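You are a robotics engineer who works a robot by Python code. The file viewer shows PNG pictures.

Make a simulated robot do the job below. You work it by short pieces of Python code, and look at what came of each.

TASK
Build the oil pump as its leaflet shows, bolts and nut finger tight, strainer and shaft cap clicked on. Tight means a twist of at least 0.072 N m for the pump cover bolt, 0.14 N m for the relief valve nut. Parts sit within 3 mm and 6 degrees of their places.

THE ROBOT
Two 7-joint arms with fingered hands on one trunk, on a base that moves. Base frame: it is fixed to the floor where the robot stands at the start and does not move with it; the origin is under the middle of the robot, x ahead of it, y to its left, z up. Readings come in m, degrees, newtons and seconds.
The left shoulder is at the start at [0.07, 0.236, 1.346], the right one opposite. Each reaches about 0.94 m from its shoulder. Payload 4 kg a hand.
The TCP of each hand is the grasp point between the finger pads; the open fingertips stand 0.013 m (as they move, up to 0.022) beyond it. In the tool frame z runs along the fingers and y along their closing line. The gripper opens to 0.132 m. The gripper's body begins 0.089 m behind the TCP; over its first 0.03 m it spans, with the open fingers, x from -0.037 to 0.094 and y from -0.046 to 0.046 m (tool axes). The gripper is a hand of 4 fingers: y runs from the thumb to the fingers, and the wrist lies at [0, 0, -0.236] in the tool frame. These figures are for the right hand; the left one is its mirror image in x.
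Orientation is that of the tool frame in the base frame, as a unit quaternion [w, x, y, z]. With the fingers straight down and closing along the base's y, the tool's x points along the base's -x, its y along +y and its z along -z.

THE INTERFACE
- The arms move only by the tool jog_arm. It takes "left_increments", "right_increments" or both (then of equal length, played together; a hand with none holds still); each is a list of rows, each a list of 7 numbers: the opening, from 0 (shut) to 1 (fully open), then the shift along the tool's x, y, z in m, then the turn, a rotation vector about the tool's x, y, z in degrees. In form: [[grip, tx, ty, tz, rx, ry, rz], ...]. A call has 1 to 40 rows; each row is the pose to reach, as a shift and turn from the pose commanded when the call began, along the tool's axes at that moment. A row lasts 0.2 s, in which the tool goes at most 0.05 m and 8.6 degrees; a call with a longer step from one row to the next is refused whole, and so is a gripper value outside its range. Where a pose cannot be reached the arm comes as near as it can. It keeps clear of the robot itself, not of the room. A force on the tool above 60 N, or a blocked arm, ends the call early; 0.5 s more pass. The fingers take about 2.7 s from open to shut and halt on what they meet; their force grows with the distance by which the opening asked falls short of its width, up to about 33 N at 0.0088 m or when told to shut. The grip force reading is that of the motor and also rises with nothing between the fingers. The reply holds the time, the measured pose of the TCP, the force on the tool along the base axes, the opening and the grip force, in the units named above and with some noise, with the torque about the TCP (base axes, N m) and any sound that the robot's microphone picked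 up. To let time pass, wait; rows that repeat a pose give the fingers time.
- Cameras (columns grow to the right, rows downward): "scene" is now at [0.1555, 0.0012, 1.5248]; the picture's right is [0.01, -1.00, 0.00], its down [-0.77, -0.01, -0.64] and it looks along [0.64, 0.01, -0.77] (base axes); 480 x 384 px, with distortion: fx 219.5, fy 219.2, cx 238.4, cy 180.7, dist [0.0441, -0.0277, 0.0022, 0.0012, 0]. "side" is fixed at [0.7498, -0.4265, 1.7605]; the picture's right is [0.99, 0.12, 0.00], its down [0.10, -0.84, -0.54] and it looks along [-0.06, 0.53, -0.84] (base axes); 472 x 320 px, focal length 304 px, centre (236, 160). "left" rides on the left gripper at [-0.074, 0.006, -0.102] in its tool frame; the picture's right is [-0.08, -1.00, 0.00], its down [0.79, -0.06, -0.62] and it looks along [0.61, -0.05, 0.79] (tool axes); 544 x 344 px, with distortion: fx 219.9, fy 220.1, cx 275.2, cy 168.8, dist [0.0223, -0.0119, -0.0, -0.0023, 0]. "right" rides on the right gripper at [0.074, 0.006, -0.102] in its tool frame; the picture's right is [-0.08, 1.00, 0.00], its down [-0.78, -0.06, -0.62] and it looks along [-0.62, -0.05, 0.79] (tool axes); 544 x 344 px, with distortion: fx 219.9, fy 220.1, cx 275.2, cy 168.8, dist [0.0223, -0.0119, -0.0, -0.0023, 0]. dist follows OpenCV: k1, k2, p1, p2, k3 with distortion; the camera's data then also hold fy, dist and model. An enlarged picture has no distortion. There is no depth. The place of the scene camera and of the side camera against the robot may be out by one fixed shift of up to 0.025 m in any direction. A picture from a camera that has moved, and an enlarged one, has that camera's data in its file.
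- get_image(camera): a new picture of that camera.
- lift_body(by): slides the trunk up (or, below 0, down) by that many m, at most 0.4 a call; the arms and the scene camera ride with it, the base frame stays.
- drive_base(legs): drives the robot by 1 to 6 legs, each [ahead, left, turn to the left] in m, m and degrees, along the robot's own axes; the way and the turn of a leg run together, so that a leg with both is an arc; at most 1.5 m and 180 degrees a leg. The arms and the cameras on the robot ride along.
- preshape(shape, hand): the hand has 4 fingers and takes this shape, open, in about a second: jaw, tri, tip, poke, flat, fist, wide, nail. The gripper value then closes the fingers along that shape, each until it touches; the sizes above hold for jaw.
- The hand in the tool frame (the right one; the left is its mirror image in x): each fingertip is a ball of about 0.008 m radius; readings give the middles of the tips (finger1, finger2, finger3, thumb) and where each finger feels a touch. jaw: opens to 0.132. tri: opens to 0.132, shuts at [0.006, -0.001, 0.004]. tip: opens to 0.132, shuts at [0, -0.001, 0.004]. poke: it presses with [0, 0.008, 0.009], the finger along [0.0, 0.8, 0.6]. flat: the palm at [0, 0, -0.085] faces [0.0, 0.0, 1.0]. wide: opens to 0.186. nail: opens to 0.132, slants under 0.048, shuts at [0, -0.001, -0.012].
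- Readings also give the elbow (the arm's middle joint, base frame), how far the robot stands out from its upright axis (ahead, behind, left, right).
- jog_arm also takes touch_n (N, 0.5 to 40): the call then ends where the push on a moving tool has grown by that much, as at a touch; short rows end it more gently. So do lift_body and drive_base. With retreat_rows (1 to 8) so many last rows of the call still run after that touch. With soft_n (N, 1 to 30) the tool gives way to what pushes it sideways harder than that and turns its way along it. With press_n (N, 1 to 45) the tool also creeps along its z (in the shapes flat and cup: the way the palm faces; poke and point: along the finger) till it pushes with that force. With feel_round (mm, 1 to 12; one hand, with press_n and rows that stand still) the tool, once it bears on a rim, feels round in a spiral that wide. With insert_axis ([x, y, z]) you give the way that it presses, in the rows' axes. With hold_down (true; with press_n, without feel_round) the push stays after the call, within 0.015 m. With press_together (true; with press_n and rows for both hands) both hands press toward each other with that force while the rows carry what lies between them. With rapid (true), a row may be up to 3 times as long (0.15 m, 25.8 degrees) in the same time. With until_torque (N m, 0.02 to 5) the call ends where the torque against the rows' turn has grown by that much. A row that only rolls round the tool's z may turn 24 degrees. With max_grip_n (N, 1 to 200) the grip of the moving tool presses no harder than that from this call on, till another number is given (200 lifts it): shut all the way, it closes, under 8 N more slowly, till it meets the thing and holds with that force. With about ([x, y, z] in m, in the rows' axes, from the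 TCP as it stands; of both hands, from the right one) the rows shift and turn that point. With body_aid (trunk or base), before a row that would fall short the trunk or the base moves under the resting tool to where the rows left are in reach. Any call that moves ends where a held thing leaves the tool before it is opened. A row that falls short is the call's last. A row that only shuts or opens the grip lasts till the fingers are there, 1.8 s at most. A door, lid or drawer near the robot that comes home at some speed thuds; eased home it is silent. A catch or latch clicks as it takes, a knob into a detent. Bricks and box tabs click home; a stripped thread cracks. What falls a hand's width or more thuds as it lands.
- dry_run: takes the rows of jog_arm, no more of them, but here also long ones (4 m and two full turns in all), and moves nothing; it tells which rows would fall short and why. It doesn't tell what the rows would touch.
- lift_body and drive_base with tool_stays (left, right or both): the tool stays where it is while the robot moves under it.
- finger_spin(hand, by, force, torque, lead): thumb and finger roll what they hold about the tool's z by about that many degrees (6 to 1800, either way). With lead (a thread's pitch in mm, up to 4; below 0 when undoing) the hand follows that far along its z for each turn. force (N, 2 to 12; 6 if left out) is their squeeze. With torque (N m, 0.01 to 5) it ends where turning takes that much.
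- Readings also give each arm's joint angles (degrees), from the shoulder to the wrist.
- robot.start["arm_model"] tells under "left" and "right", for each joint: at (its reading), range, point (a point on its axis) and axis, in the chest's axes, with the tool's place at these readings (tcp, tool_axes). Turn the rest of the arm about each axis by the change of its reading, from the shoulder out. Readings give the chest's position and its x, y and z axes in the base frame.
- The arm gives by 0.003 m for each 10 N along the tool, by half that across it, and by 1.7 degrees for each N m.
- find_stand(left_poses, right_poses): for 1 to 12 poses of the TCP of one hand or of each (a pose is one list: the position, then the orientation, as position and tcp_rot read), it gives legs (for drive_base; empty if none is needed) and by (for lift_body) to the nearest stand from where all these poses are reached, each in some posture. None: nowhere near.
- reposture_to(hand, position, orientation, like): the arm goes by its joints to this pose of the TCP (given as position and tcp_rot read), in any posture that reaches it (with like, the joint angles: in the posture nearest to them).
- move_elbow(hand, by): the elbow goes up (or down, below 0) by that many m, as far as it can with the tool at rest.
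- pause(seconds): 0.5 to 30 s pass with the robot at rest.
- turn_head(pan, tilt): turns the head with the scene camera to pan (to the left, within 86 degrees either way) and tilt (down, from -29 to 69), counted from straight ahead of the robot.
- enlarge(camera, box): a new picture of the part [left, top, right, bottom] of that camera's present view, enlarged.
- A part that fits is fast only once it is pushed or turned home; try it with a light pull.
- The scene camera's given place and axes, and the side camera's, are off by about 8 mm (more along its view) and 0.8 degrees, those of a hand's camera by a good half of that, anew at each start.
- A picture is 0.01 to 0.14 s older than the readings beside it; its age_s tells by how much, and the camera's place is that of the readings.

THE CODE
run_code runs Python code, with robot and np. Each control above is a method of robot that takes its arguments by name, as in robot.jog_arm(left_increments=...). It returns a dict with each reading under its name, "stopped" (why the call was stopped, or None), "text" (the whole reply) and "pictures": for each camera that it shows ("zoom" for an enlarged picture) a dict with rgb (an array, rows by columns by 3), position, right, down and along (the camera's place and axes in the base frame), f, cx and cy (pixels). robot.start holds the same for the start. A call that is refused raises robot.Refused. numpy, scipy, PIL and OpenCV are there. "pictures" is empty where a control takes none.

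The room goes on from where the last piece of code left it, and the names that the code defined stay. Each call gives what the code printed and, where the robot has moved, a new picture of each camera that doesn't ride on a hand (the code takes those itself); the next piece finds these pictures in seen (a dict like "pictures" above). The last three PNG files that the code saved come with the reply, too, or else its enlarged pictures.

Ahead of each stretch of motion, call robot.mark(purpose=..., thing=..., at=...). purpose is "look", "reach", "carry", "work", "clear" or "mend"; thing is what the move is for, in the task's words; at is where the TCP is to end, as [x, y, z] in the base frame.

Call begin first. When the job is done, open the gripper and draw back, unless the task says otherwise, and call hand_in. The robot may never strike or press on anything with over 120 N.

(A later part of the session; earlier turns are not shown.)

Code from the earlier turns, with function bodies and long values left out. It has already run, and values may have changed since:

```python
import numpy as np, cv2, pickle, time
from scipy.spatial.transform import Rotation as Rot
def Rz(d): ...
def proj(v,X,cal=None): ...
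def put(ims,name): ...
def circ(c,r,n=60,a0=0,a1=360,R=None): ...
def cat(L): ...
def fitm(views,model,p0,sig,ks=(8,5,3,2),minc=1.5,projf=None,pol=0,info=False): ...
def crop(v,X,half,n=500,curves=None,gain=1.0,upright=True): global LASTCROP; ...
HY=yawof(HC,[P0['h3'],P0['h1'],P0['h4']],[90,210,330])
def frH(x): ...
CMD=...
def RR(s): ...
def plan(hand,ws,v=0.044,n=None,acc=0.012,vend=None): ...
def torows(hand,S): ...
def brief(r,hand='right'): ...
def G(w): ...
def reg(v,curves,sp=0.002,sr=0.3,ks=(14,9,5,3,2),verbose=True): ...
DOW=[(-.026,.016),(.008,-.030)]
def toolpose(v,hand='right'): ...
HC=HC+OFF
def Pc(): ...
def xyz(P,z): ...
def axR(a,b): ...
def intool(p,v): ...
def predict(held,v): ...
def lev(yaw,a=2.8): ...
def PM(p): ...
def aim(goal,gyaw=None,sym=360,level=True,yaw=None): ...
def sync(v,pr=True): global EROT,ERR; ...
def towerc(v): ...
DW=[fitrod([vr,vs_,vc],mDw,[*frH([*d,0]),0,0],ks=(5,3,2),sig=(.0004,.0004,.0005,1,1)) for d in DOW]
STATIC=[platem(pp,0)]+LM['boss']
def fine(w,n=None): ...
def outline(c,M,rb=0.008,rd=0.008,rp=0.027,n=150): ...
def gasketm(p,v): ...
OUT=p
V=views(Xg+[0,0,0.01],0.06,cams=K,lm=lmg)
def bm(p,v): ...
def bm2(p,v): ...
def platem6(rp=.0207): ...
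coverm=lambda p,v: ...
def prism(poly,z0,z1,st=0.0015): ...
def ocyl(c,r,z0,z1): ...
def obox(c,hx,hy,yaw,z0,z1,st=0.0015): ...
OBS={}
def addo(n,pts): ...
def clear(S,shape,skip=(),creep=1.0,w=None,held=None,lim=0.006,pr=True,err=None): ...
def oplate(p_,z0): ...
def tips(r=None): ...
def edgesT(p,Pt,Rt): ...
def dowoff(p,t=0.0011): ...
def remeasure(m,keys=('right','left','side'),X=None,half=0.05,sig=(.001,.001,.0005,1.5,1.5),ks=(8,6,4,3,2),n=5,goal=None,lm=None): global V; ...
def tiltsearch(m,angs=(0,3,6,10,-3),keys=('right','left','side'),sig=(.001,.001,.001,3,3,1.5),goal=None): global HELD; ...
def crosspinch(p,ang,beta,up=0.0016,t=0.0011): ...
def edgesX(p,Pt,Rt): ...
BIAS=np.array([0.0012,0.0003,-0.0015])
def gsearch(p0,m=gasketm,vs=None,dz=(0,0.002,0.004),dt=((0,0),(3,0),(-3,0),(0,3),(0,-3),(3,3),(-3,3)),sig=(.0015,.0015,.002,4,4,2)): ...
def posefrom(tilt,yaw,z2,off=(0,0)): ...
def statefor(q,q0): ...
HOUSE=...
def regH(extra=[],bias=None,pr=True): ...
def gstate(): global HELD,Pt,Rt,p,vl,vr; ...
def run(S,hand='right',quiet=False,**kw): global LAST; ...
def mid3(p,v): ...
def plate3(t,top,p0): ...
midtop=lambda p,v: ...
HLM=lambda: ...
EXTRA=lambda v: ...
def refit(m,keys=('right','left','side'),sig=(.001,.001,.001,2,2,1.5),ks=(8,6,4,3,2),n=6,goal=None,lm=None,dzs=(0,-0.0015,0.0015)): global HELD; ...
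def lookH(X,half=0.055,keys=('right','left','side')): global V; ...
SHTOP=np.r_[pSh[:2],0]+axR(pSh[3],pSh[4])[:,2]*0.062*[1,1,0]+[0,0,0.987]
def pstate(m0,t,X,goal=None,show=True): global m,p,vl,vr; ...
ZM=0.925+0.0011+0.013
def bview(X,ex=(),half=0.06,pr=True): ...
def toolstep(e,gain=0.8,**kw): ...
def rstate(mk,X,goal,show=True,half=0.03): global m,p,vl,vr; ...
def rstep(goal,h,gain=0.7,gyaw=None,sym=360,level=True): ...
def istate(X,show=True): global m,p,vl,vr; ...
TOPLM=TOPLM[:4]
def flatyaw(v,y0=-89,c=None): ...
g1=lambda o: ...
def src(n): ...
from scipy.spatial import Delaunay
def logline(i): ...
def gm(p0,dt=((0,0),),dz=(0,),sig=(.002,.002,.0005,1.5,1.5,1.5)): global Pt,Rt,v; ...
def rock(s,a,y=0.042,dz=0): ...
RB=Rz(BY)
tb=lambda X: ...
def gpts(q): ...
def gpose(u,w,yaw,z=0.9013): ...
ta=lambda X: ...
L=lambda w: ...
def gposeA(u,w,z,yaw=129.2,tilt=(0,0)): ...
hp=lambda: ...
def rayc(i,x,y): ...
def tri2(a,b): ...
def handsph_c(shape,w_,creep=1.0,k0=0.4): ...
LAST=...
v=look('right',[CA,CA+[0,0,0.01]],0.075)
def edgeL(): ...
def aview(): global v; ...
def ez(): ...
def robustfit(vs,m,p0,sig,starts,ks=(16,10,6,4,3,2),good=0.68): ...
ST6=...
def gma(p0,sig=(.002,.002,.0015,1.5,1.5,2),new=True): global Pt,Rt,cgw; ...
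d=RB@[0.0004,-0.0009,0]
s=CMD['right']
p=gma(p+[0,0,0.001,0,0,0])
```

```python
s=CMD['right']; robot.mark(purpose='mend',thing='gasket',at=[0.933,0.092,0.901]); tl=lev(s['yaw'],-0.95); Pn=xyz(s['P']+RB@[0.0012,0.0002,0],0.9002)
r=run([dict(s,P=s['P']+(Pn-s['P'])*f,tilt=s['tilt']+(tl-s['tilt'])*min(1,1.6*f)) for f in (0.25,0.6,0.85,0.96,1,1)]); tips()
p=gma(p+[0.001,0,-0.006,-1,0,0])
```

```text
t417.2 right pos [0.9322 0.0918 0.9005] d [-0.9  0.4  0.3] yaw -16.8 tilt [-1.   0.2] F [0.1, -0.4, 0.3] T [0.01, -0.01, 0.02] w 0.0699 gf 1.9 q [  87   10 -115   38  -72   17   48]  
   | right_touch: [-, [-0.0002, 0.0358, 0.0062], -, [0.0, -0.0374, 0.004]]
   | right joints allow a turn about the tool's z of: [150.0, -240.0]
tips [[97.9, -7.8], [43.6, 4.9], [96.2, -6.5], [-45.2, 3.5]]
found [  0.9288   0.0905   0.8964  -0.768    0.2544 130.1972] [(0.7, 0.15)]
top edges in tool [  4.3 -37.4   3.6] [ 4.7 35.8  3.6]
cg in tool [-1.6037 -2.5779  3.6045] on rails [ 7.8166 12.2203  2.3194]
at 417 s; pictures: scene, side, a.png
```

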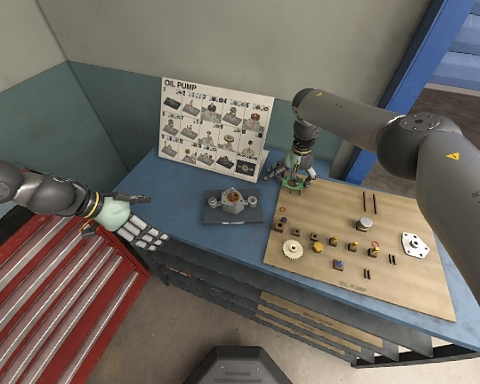

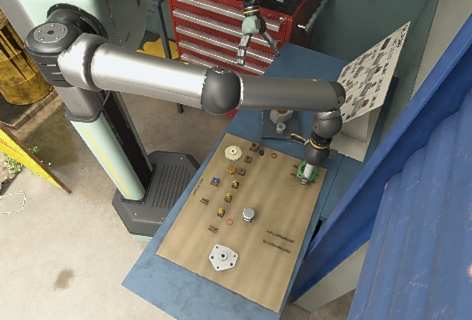

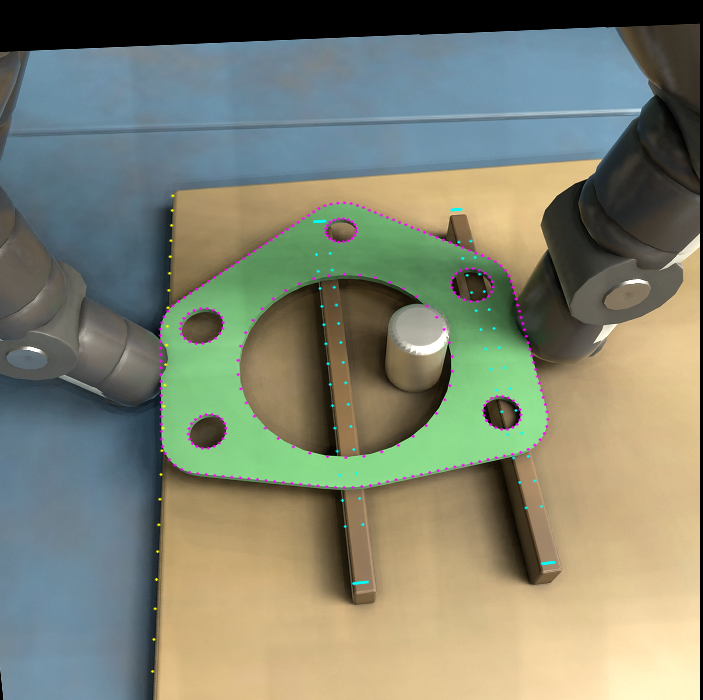

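```python
s=CMD['right']; robot.mark(purpose='carry',thing='gasket',at=[HC[0],HC[1],0.945]); d=RB@[0.0,-0.0012,0]
r=run([dict(s,P=s['P']+d*f+[0,0,z*0.001]) for f,z in ((0.6,1.5),(1,5),(1,10),(1,13))]); tips()
p=gma(p+[0,-0.001,0.012,0,0,0])
```

```text
t418.5 right pos [0.9337 0.09   0.9137] d [ 0.9 -0.2  0.5] yaw -16.8 tilt [-1.   0.2] F [0.4, 0.2, -0.6] T [0.0, 0.02, -0.01] w 0.0699 gf 1.7 q [  88   11 -114   40  -73   16   49]  
   | right_touch: [-, [0.0006, 0.0352, 0.0053], -, [0.0002, -0.0376, 0.0054]]
   | right joints allow a turn about the tool's z of: [140.0, -240.0]
tips [[97.9, -7.8], [43.6, 4.9], [96.2, -6.5], [-45.2, 3.5]]
found [  0.9302   0.0886   0.909   -0.5654   0.6586 130.1906] [(0.68, 0.16)]
top edges in tool [  4.4 -37.5   4.3] [ 4.8 35.7  4.1]
cg in tool [-1.5329 -2.6551  4.2646] on rails [ 9.7186 10.856  14.8629]
at 418 s; pictures: scene, side, a.png
```

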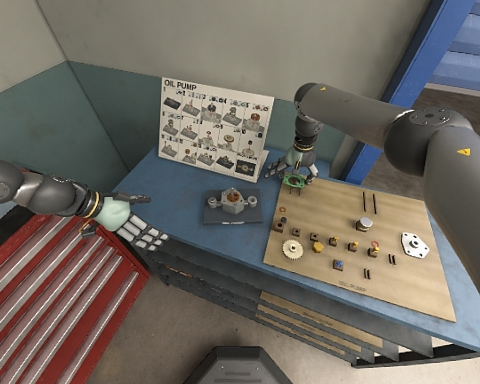

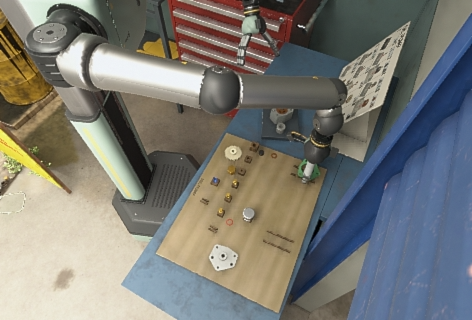

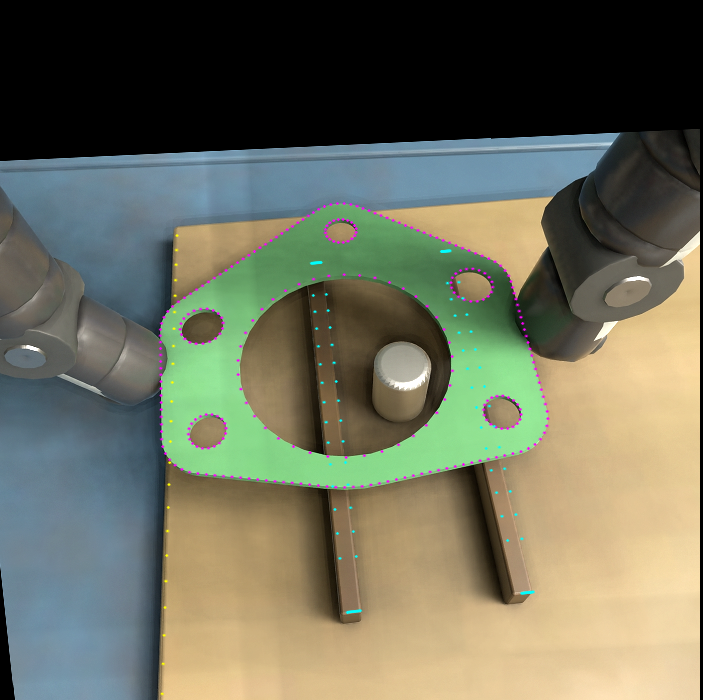

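```python
HELD=intool(p,v); OBS.pop('gB',None)
ERR=np.array([0.0015,0.0,-0.0015]); EROT=toolpose(v)[1]@RR(CMD['right']).T; print(np.degrees(Rot.from_matrix(EROT).as_rotvec()))
EROT=np.eye(3)
w=aim(xyz(HC,0.9515),HY,yaw=126); print(w)
s=CMD['right']; P0_=s['P']
W=[dict(P=P0_+[-0.012,0.004,0.035],yaw=s['yaw']+14,b=0.03),dict(P=np.array([0.868,0.165,1.002]),yaw=s['yaw']+62,b=0.05),dict(w,P=xyz(w['P'],1.012),yaw=w['yaw']-22,b=0.014),dict(w,P=xyz(w['P'],0.975),b=0.01),w]
S=plan('right',W,v=0.044,acc=0.016)
o=clear(S,'tip',skip=('pist',),creep=1.0,w=0.069,held=hp(),lim=0.015)
print(robot.dry_run(right_increments=torows('right',S))['text'][:300])
print(np.round([np.r_[x['P']*1000,x['yaw']] for x in S]).astype(int).tolist())
```

```text
[-0.0124 -0.2718  0.0038]
{'P': array([0.8281, 0.3083, 0.9572]), 'yaw': np.float64(125.43109525269543), 'tilt': array([ 0.6871,  0.2996, -0.0061])}
clearance: midplate/thumb 4.1 @21.0, midplate/finger 4.7 @21.0, dowels/finger 5.0 @21.0, dowels/thumb 5.1 @21.0, dowels/held 7.0 @21.0, railA1/thumb 8.4 @0.2, midplate/held 11.3 @21.0, railA2/held 11.7 @0.2, railA1/held 12.1 @0.2, leaflet/idle 13.7 @2.5 | rows 21
every row is in reach
right fingertips at the last pose, as now bent (base frame): [[0.761, 0.233, 0.966], [0.793, 0.284, 0.953], [0.736, 0.272, 0.965], [0.864, 0.335, 0.955]]
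[[932, 91, 917, -15], [928, 92, 928, -11], [921, 95, 944, -4], [913, 104, 956, 4], [905, 116, 965, 12], [896, 128, 974, 20], [887, 139, 982, 28], [878, 151, 991, 36], [870, 164, 999, 44], [864, 181, 1003, 52], [858, 200, 1004, 60], [853, 220, 1006, 68], [847, 239, 1007, 75], [842, 259, 1009, 83], [836, 278, 1010, 91], [831, 298, 1011, 99], [828, 308, 1006, 107], [828, 308, 993, 115], [828, 308, 980, 122], [828, 308, 965, 125], [828, 308, 957, 125]]
at 418 s; pictures: scene, side
```

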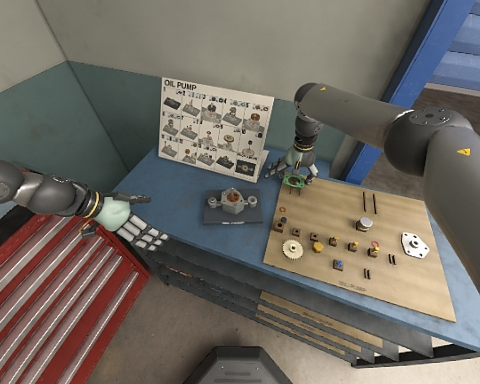

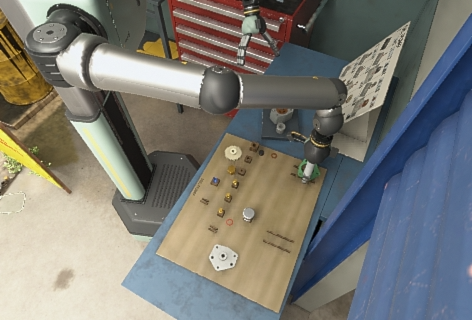

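```python
r=run(S); tips()
lookH(xyz(HC,0.951)); vr,vl=regH()
p=refit(gasketm,n=6)
dowoff(p); Pt,Rt=toolpose(vr); edgesT(p,Pt,Rt)
put([crop(vr,p[:3],0.06,700,[gasketm(p,vr)],gain=1.4),crop(vl,p[:3],0.06,700,[gasketm(p,vl)],gain=1.4)],'a.png')
```

```text
t423.2 right pos [0.8276 0.3083 0.9584] d [-0.5  0.   1.2] yaw 125.1 tilt [0.5 0.4] F [-0.8, 0.1, -0.2] T [-0.02, 0.0, 0.0] w 0.0699 gf 1.4 q [ 105   -3 -127   73  -56   25  -46]  
   | right_touch: [-, [0.0002, 0.0356, 0.0049], -, [0.0008, -0.0369, 0.0058]]
   | right joints allow a turn about the tool's z of: [230.0, -140.0]
tips [[97.9, -7.8], [43.6, 4.9], [96.2, -6.5], [-45.2, 3.5]]
reg [(0.2, 0.46)] ERR [-0.  -0.3 -0.5] vs reading [ 0.4 -0.3 -1.7]
off [-1.91 -0.11 26.79] ang [ -0.25   0.17 -87.89] | in tool [ 2.4 -1.8  4.4] turned [ 0. -0.  0.] ERR [-0.3 -0.3 -1. ] vs reading [ 0.2 -0.3 -2.2] [(0.3, 0.41), (0.69, 0.17), (0.4, 0.56)] F [-0.8, 0.1, -0.2]
holes - dowel tops mm [[-1.91, -0.06, 5.59], [-1.96, -0.38, 5.77]]
top edges in tool [  4.2 -37.5   4.4] [ 4.6 35.7  4.3]
at 423 s; pictures: scene, side, a.png
```

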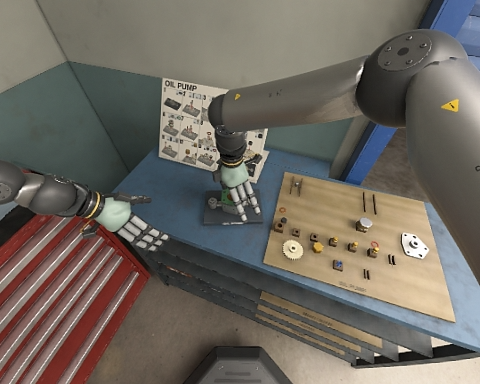

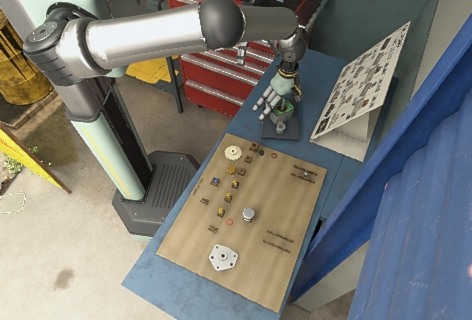

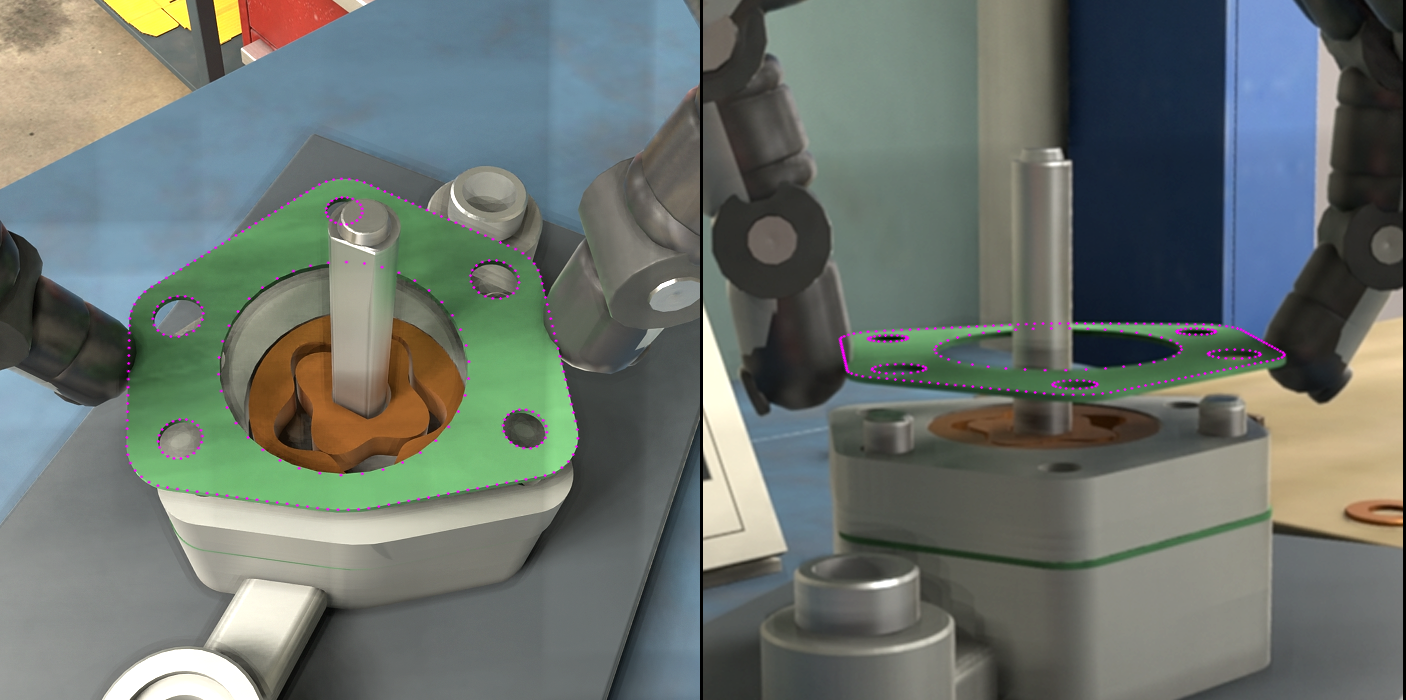

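```python
DT=[D[:3]+axR(D[3],D[4])[:,2]*0.020 for D in DW]
def dchk(m=gasketm):
    cv=[m(p,vl),cat([circ(t,0.0034,24) for t in DT]+[circ(xyz(t,ZM),0.004,24) for t in DT]),cat(HOUSE+TOPLM)]
    put([crop(vl,xyz(DT[0],0.946),0.013,450,cv,gain=1.6),crop(vl,xyz(DT[1],0.946),0.013,450,cv,gain=1.6)],'b.png')
    put([crop(vr,xyz(HC,0.935),0.085,1000,[m(p,vr)]+cv[1:],gain=1.3)],'a.png')
dchk()
```

```text
at 423 s; pictures: b.png, a.png
```

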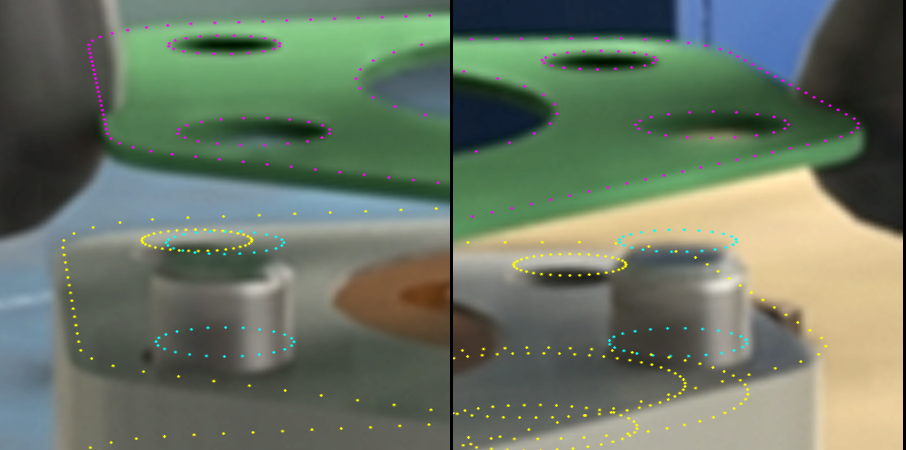

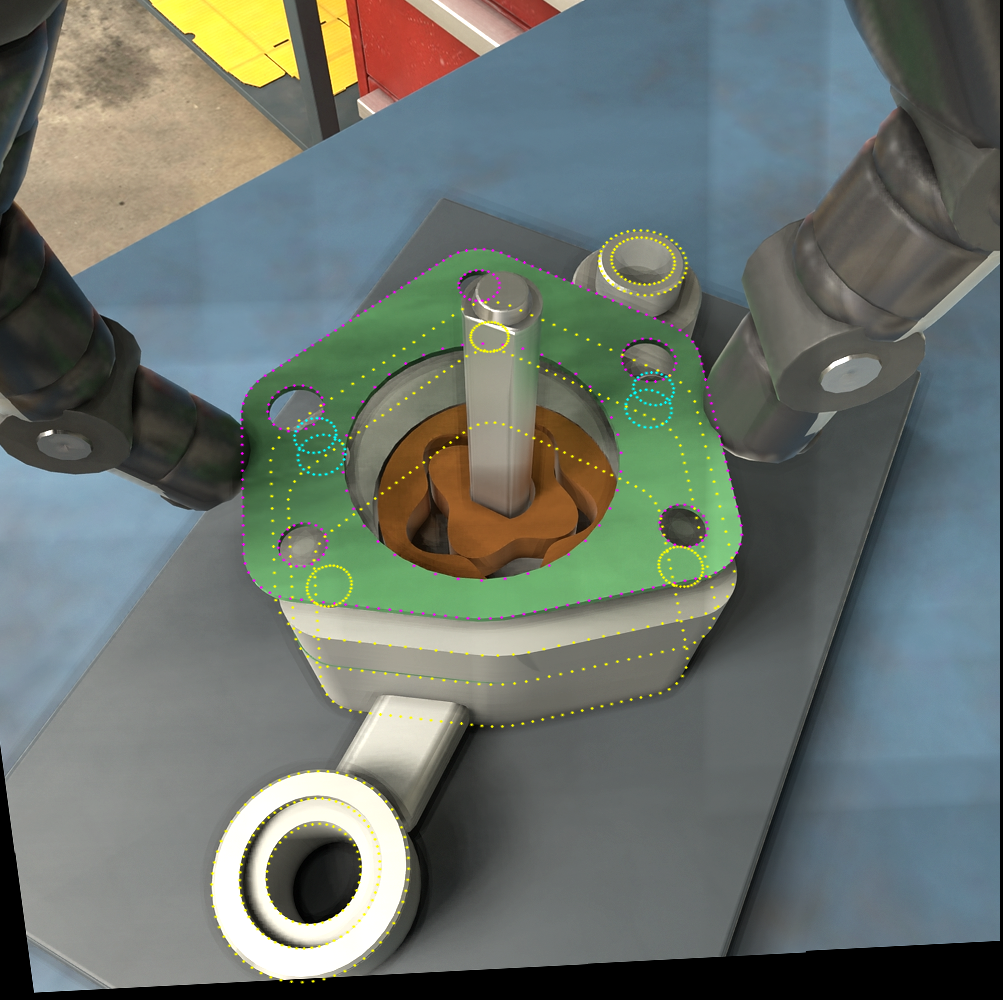

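```python
cv=[gasketm(p,vl),cat([circ(t,0.0034,24) for t in DT]),cat(HOUSE+TOPLM),cat(towerc(vl)+STATIC),circ(SHTOP,0.0031,20)]
put([crop(vl,frH([-0.02,0,0.02]),0.062,1300,cv,gain=1.5)],'a.png'); print(vl['adj'], len(HOUSE), len(TOPLM), len(STATIC))
```

```text
[0.0002 0.0017 0.0009 0.0027 0.008  0.0029] 7 4 3
at 423 s; pictures: a.png
```

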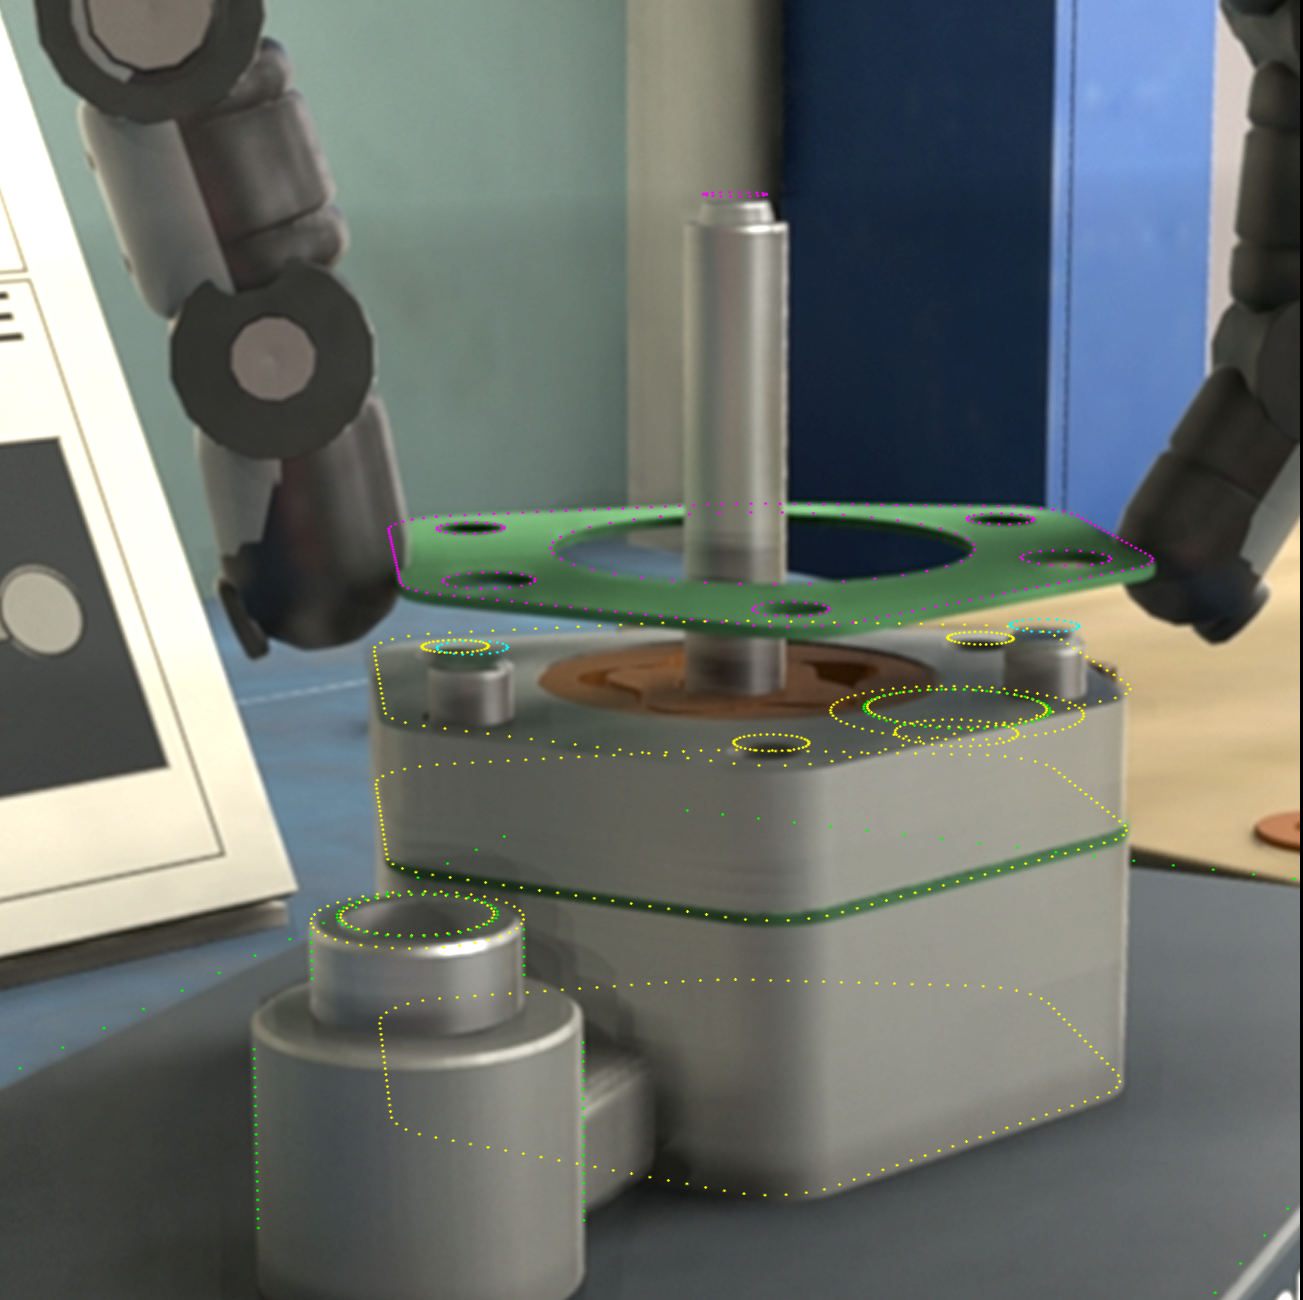

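```python
ZM=0.9384; TOPLM=[(c[0]-[0,0,0.0007],c[1]) for c in TOPLM]
for D in DW: D[2]-=0.0007
SHTOP=SHTOP-[0,0,0.0005]
def vis(cs,v,occ):
    """drop landmark points hidden behind the convex outlines occ"""
    out=[]; hs=[Delaunay(proj(v,o)) for o in occ]
    for X,T in cs:
        uv=proj(v,X); k=np.ones(len(X),bool)
        for h in hs: k&=h.find_simplex(uv)<0
        if k.sum()>2: out.append((X[k],T[k]))
    return out
def regV(occ,extra=[]):
    vr=V['right']; best=None
    body=np.vstack([outline(xyz(HC,z),Rz(HY),*OUT,n=40)[0]*1 for z in (ZM,)]); body=HC+(body-HC)*[0.97,0.97,1]
    cs=vis(HOUSE,vr,occ+[body])+vis(TOPLM,vr,occ)+extra
    for d in ((0,0,0),(0,0,-1),(0,0,1),(1,0,0),(-1,0,0),(0,1,0),(0,-1,0)):
        vr['adj']=np.zeros(6); vr['adj'][:3]=np.array(LAST['right_position'])+BIAS+np.array(d)*0.001-toolpose(vr)[0]
        q=reg(vr,cs,0.001,0.15,(10,6,4,3,2),verbose=False)
        if best is None or q[0][0]>best[0][0][0]: best=(q,vr['adj'].copy())
    vr['adj']=best[1]; sync(vr,False); print('reg',best[0],'ERR',np.round(ERR*1000,1),'vs reading',np.round((toolpose(vr)[0]-LAST['right_position'])*1000,1)); return cs
def gocc(p): return [p[:3]+(outline(p[:3],PM(p),*OUT,n=40)[0]-p[:3])*1.04]
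cs=regV(gocc(p))
def heldfit(m,H,sig=(.001,.001,.001,1.5,1.5,1.5)):
    """fit in the right picture alone, then the lateral check in the left one"""
    p=robustfit([vr],m,predict(H,vr),sig,ST6[:5],good=0.6)
    pl,q=fitm([vl],m,p,(.0008,.0008,.0008,.3,.3,.3),ks=(5,3,2)); e=pl[:3]-p[:3]; a=np.radians(206)
    print('left view says: sideways %.2f up %.2f mm'%(e@[np.cos(a),np.sin(a),0]*1000,e[2]*1000),q); return p,pl
p,pl=heldfit(gasketm,HELD); o=dowoff(p)
```

```text
reg [(0.37, 0.4)] ERR [-0.  -0.5 -0.7] vs reading [ 0.4 -0.5 -1.8]
found [  0.8309   0.3069   0.9523  -0.2058   0.2496 -87.808 ] [(0.66, 0.12)]
left view says: sideways 0.02 up -0.49 mm [(0.7, 0.13)]
holes - dowel tops mm [[-1.66, -0.3, 6.73], [-1.66, -0.69, 6.95]]
at 423 s; pictures: none, as the robot has not moved
```

```python
HELD=intool(p,vr)
def measH(m=gasketm,t=0.0011,occ=gocc):
    global vr,vl,HELD,p,pl,Pt,Rt
    lookH(p[:3],keys=('right','left')); vr,vl=V['right'],V['left']
    vr['adj']=np.zeros(6); vr['adj'][:3]=np.array(LAST['right_position'])+BIAS-toolpose(vr)[0]
    regV(occ(predict(HELD,vr))); p,pl=heldfit(m,HELD); HELD=intool(p,vr); Pt,Rt=toolpose(vr); print('in tool',HELD[0]*1000); return dowoff(p,t)
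r=fine(dict(P=Pc()+[0.0010,0.0003,-0.0043],tilt=CMD['right']['tilt']+[0.2,-0.25,0])); brief(r)
o=measH(); edgesT(p,Pt,Rt); DT=[D[:3]+axR(D[3],D[4])[:,2]*0.020 for D in DW]; dchk()
```

```text
t425.1 right pos [0.8291 0.3088 0.9547] d [0.  0.2 1.8] yaw 125.2 tilt [ 1.1 -0.2] F [-0.1, -0.2, -0.2] T [0.01, 0.03, 0.01] w 0.0699 gf 0.9 q [ 104   -3 -127   73  -56   24  -46]  
   | right_touch: [-, [-0.0001, 0.0362, 0.0053], -, [0.0002, -0.0364, 0.0053]]
   | right joints allow a turn about the tool's z of: [230.0, -140.0]
reg [(0.4, 0.5)] ERR [ 1.1 -1.1 -0.7] vs reading [ 1.1 -1.3 -2.4]
found [  0.8331   0.3066   0.948    0.4852  -0.555  -88.0401] [(0.62, 0.15)]
left view says: sideways -0.18 up -0.36 mm [(0.66, 0.19)]
in tool [ 2.4375 -1.8233  4.2745]
holes - dowel tops mm [[0.67, -0.62, 2.97], [0.52, -0.82, 2.13]]
top edges in tool [  4.3 -37.5   4.3] [ 4.6 35.7  4.2]
at 425 s; pictures: scene, side, b.png, a.png
```

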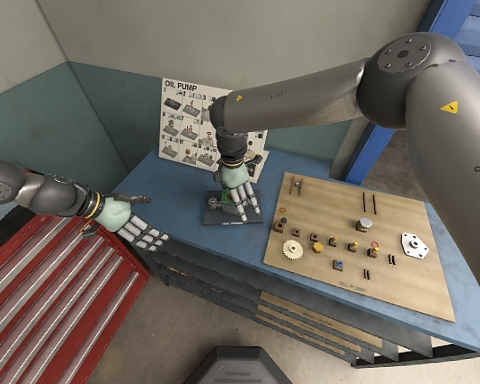

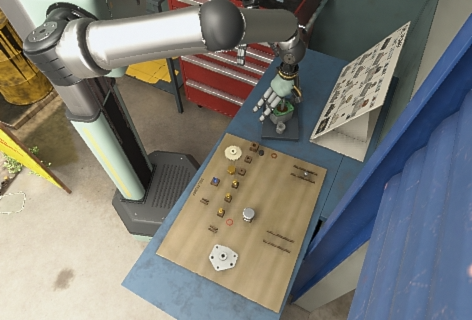

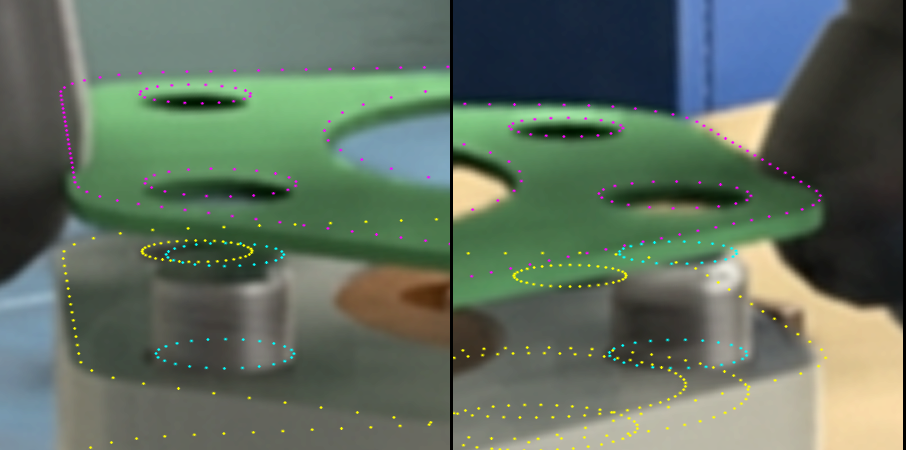

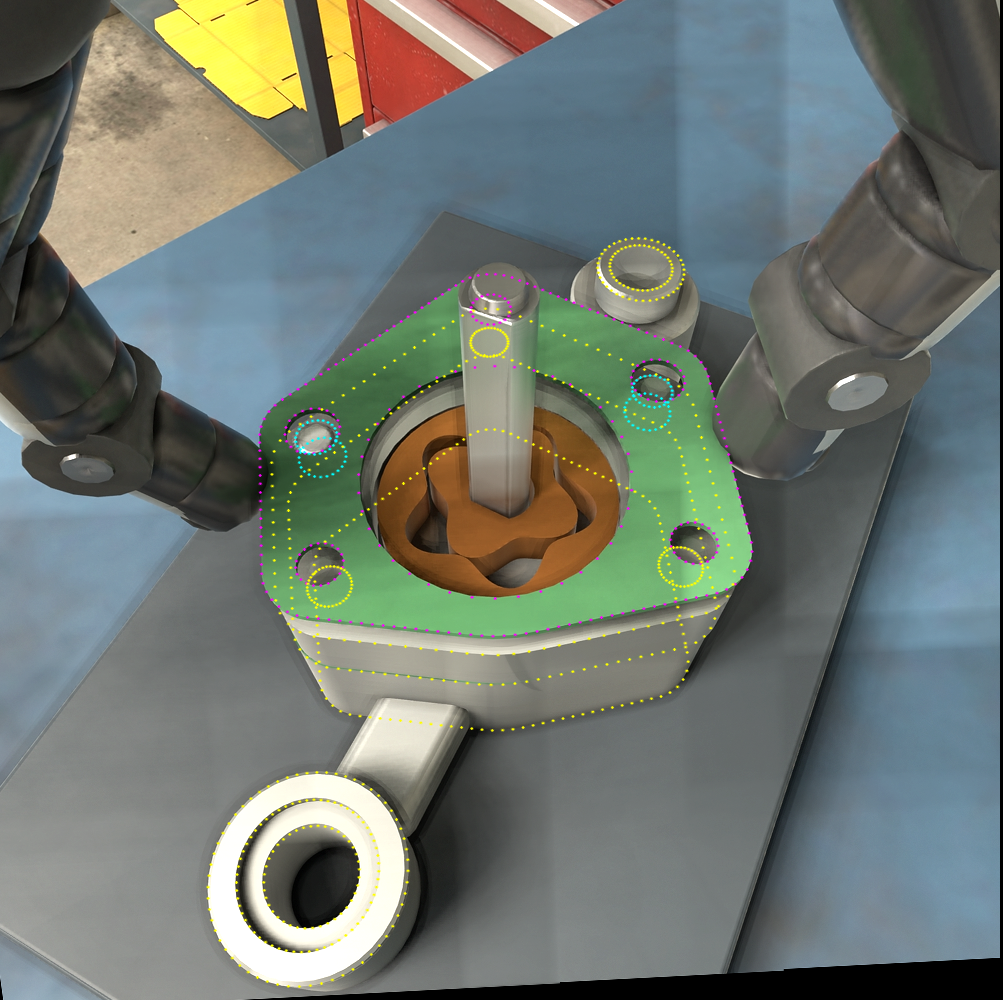

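```python
def dzoom(t=0.0011):
    ims=[]
    for d,T_ in zip(DOW,DT):
        h=p[:3]+PM(p)@[d[0],d[1],0]
        ims.append(crop(vr,(h+T_)/2,0.009,450,[circ(h,0.0044,40,R=PM(p)),circ(T_,0.003,30)],gain=1.3))
    put(ims,'a.png')
dzoom()
```

```text
at 425 s; pictures: a.png
```

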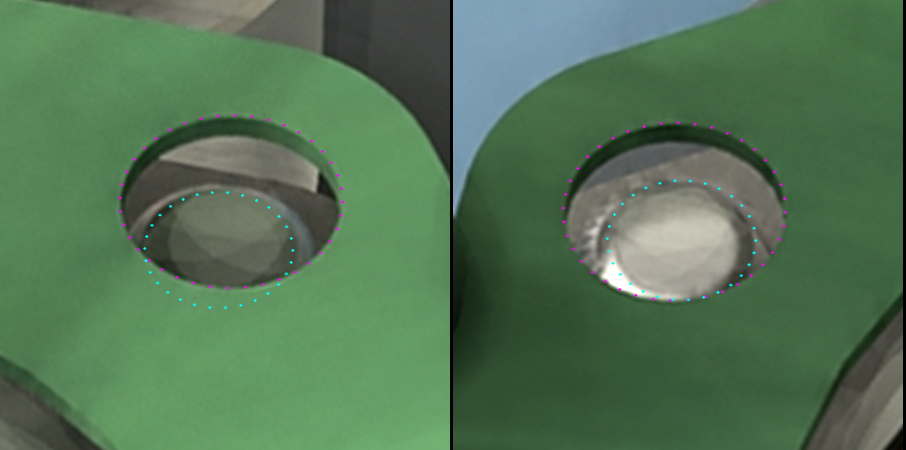

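```python
r=fine(dict(P=Pc()+[-0.0002,0.0006,-0.0018],tilt=CMD['right']['tilt']+[-0.2,0.25,0])); brief(r)
o=measH(); edgesT(p,Pt,Rt); dchk(); dzoom()
```

```text
t426.0 right pos [0.8285 0.3092 0.9524] d [-0.4  0.   1.3] yaw 125.2 tilt [ 1.1 -0.2] F [0.1, -0.6, 0.1] T [0.05, 0.0, -0.01] w 0.0699 gf 1.3 q [ 104   -3 -127   73  -56   24  -46]  
   | right_touch: [-, [0.0007, 0.0361, 0.0044], -, [0.0001, -0.0376, 0.0054]]
   | right joints allow a turn about the tool's z of: [230.0, -140.0]
reg [(0.36, 0.54)] ERR [0.7 0.2 0.1] vs reading [ 1.1  0.2 -1.2]
found [  0.8325   0.3085   0.9469   0.3537  -0.3808 -87.9905] [(0.6, 0.15)]
left view says: sideways -0.22 up -0.27 mm [(0.66, 0.19)]
in tool [ 2.4409 -1.825   4.287 ]
holes - dowel tops mm [[0.01, 1.28, 1.78], [-0.1, 1.04, 1.16]]
top edges in tool [  4.3 -37.5   4.3] [ 4.6 35.7  4.2]
at 426 s; pictures: scene, side, b.png, a.png
```

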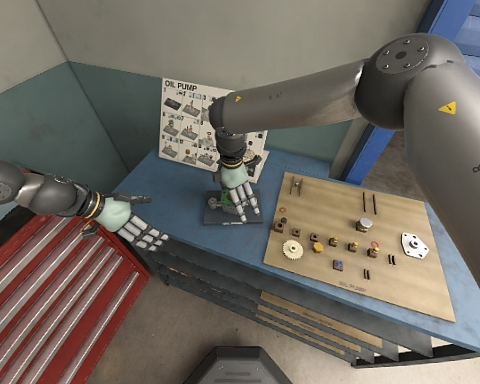

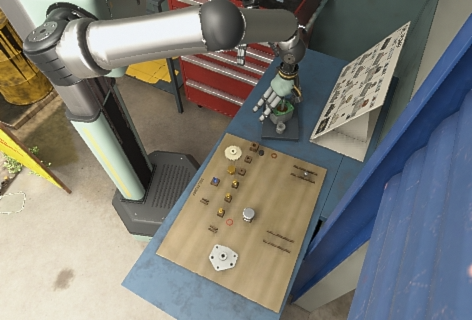

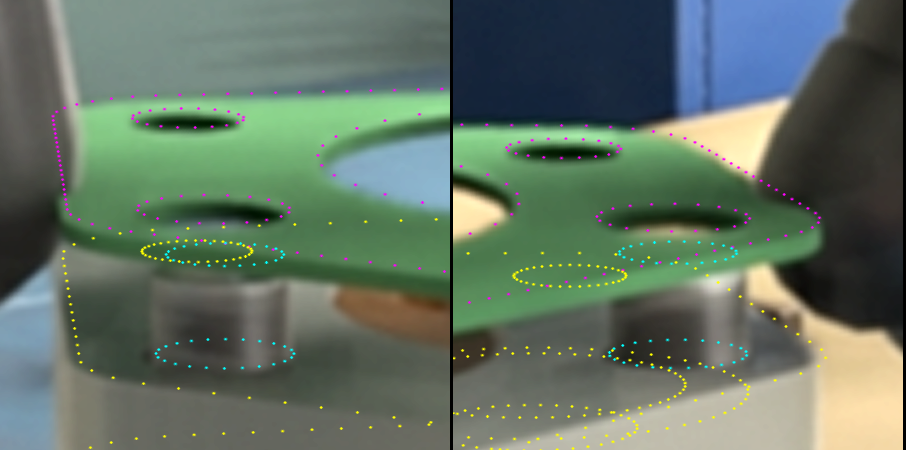

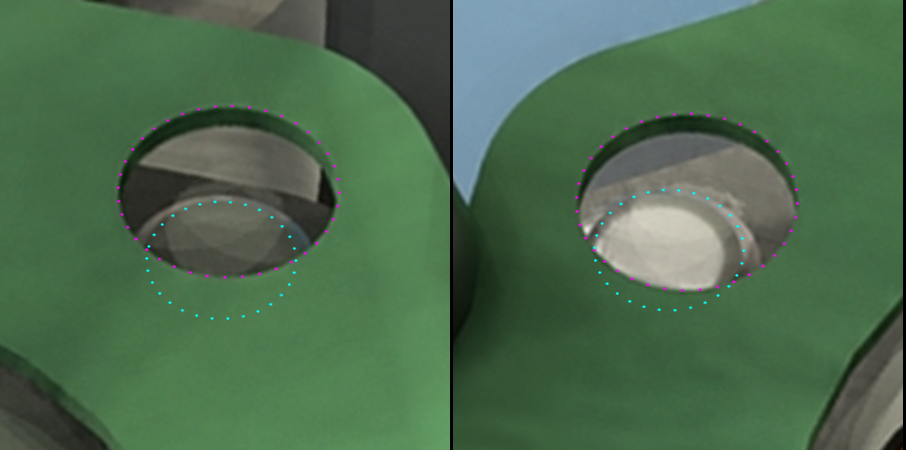

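```python
r=fine(dict(P=Pc()+[0.00005,-0.0002,-0.0018])); brief(r)
o=measH(); edgesT(p,Pt,Rt); dchk(); dzoom()
```

```text
t427.4 right pos [0.8285 0.3109 0.9507] d [-0.4  1.9  1.4] yaw 125.5 tilt [0.7 0.3] F [-0.1, 1.1, 1.2] T [0.0, -0.01, -0.01] w 0.0694 gf 0.8 q [ 104   -4 -128   72  -56   25  -47]  
   | right joints allow a turn about the tool's z of: [230.0, -140.0]
reg [(0.48, 0.48)] ERR [ 0.6  0.8 -0. ] vs reading [ 1.  -1.2 -1.4]
found [  0.8322   0.3091   0.9445   7.5847   6.1301 -87.7434] [(0.64, 0.12)]
left view says: sideways -0.45 up -0.03 mm [(0.43, 0.49)]
in tool [ 2.1608 -1.8274  4.7981]
holes - dowel tops mm [[-0.4, 1.94, 1.03], [-0.36, 1.5, 0.96]]
top edges in tool [  3.9 -37.5   5.6] [ 4.4 35.7  4.6]
at 427 s; pictures: scene, side, b.png, a.png
```

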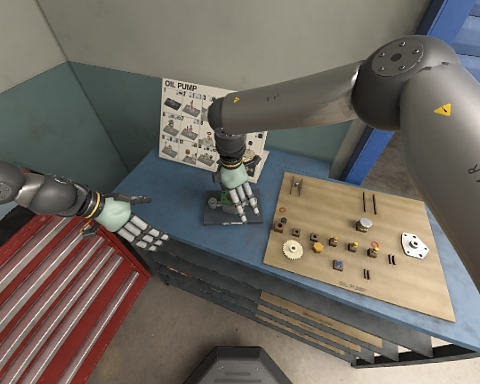

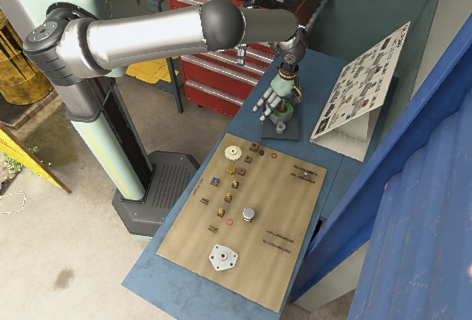

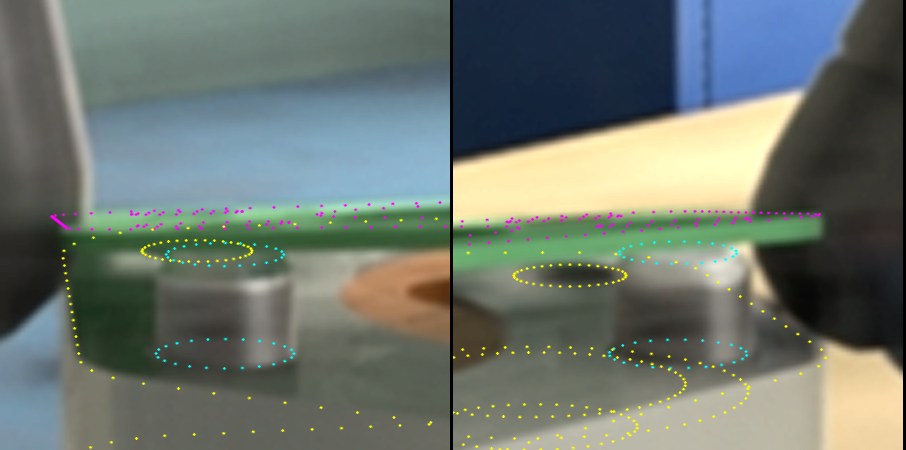

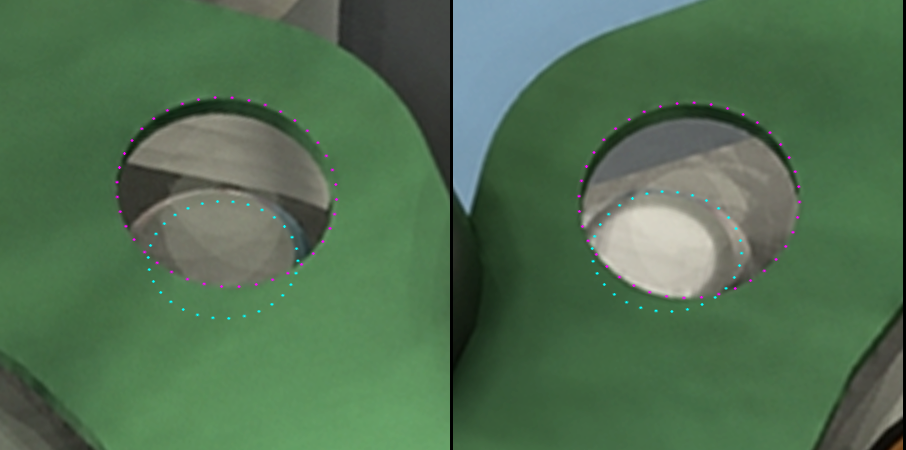

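```python
r=fine(dict(P=Pc()+[0.0001,-0.0009,0.0])); brief(r)
o=measH(); edgesT(p,Pt,Rt); dchk(); dzoom()
```

```text
t428.4 right pos [0.829  0.307  0.9497] d [-0.  -1.1  0.4] yaw 125.5 tilt [0.7 0.3] F [0.2, -0.2, 0.7] T [0.02, -0.05, 0.0] w 0.0696 gf 1.2 q [ 104   -3 -128   72  -56   25  -47]  
   | right joints allow a turn about the tool's z of: [230.0, -140.0]
reg [(0.4, 0.36)] ERR [ 1.4 -0.2 -0.6] vs reading [ 1.4  0.9 -1. ]
found [  0.8319   0.3088   0.945    7.3782   6.2243 -87.7725] [(0.65, 0.15)]
left view says: sideways -0.23 up -0.78 mm [(0.3, 0.68)]
in tool [ 0.1837 -1.762   3.7409]
holes - dowel tops mm [[-0.64, 1.6, 1.39], [-0.61, 1.17, 1.53]]
top edges in tool [  2.1 -37.4   4.6] [ 2.2 35.7  3.5]
at 428 s; pictures: scene, side, b.png, a.png
```

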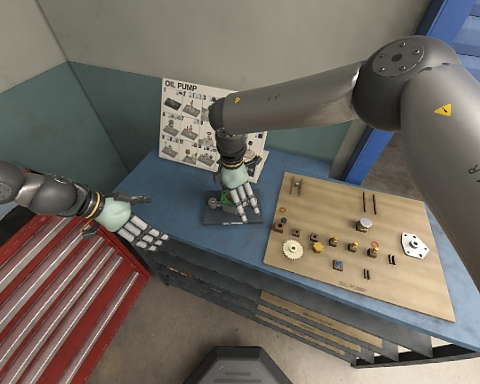

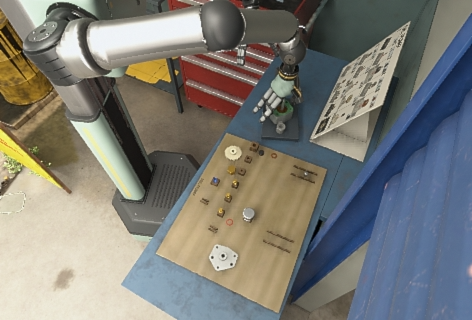

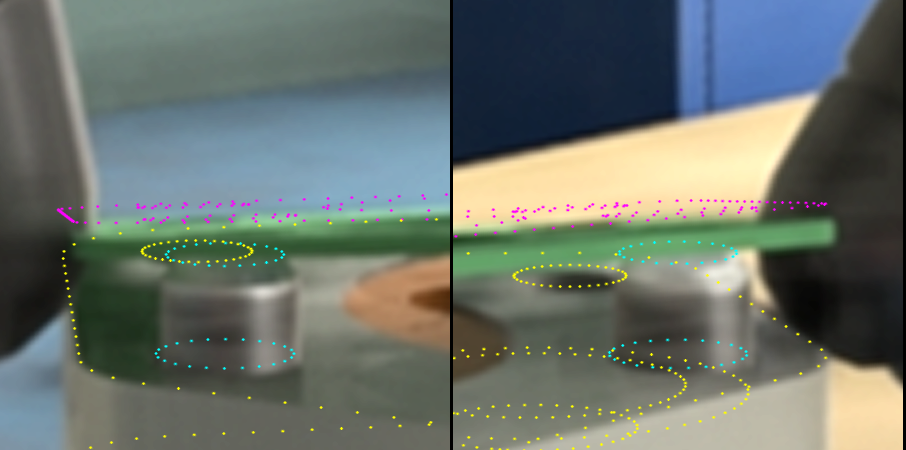

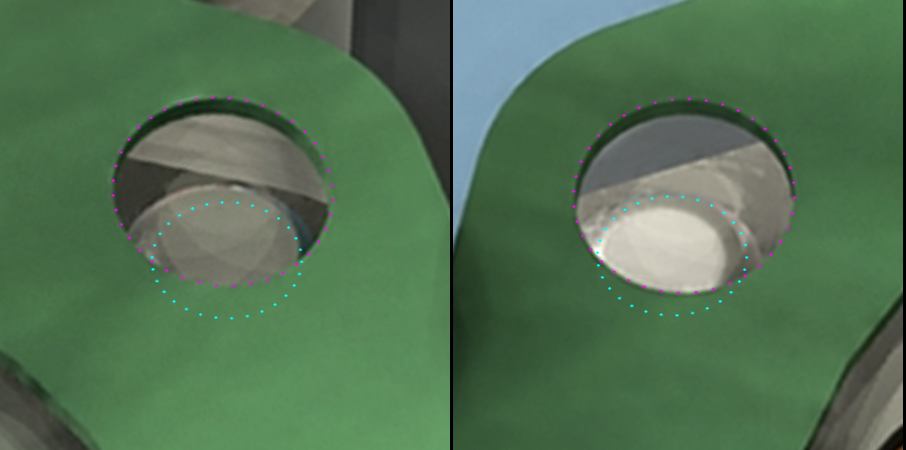

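```python
s=CMD['right']; s1=dict(s,tilt=s['tilt']+lev(s['yaw'],0.8)); s2=dict(s1,g=G(0.0663)); d=np.array([0.0005,-0.0011,0])
S=[s1,s1,s2]+[dict(s2,P=s['P']+d*f) for f in (0.3,0.7,1,1)]
r=run(S,max_grip_n=2.5); tips()
o=measH(); edgesT(p,Pt,Rt); dchk(); dzoom()
```

```text
t430.6 right pos [0.8285 0.3068 0.9518] d [-1.  -0.2  2.5] yaw 125.6 tilt [0.  0.8] F [0.1, -0.7, 4.0] T [0.04, -0.08, 0.0] w 0.0661 gf 0.6 q [ 104   -4 -128   71  -56   26  -48]  
   | right joints allow a turn about the tool's z of: [230.0, -140.0]
tips [[99.4, -8.8], [41.8, 4.7], [95.3, -7.5], [-42.3, 2.5]]
reg [(0.48, 0.44)] ERR [ 0.9 -1.   0.5] vs reading [ 1.9 -0.8 -1.9]
found [  0.8301   0.3092   0.9445   7.8518   6.1401 -88.952 ] [(0.62, 0.13)]
left view says: sideways -0.68 up 0.20 mm [(0.41, 0.37)]
in tool [-2.6608 -1.6302  5.4291]
holes - dowel tops mm [[-1.9, 1.65, 1.06], [-2.6, 2.16, 1.04]]
top edges in tool [ -0.2 -37.3   5.9] [-1.2 35.9  5.6]
at 431 s; pictures: scene, side, b.png, a.png
```

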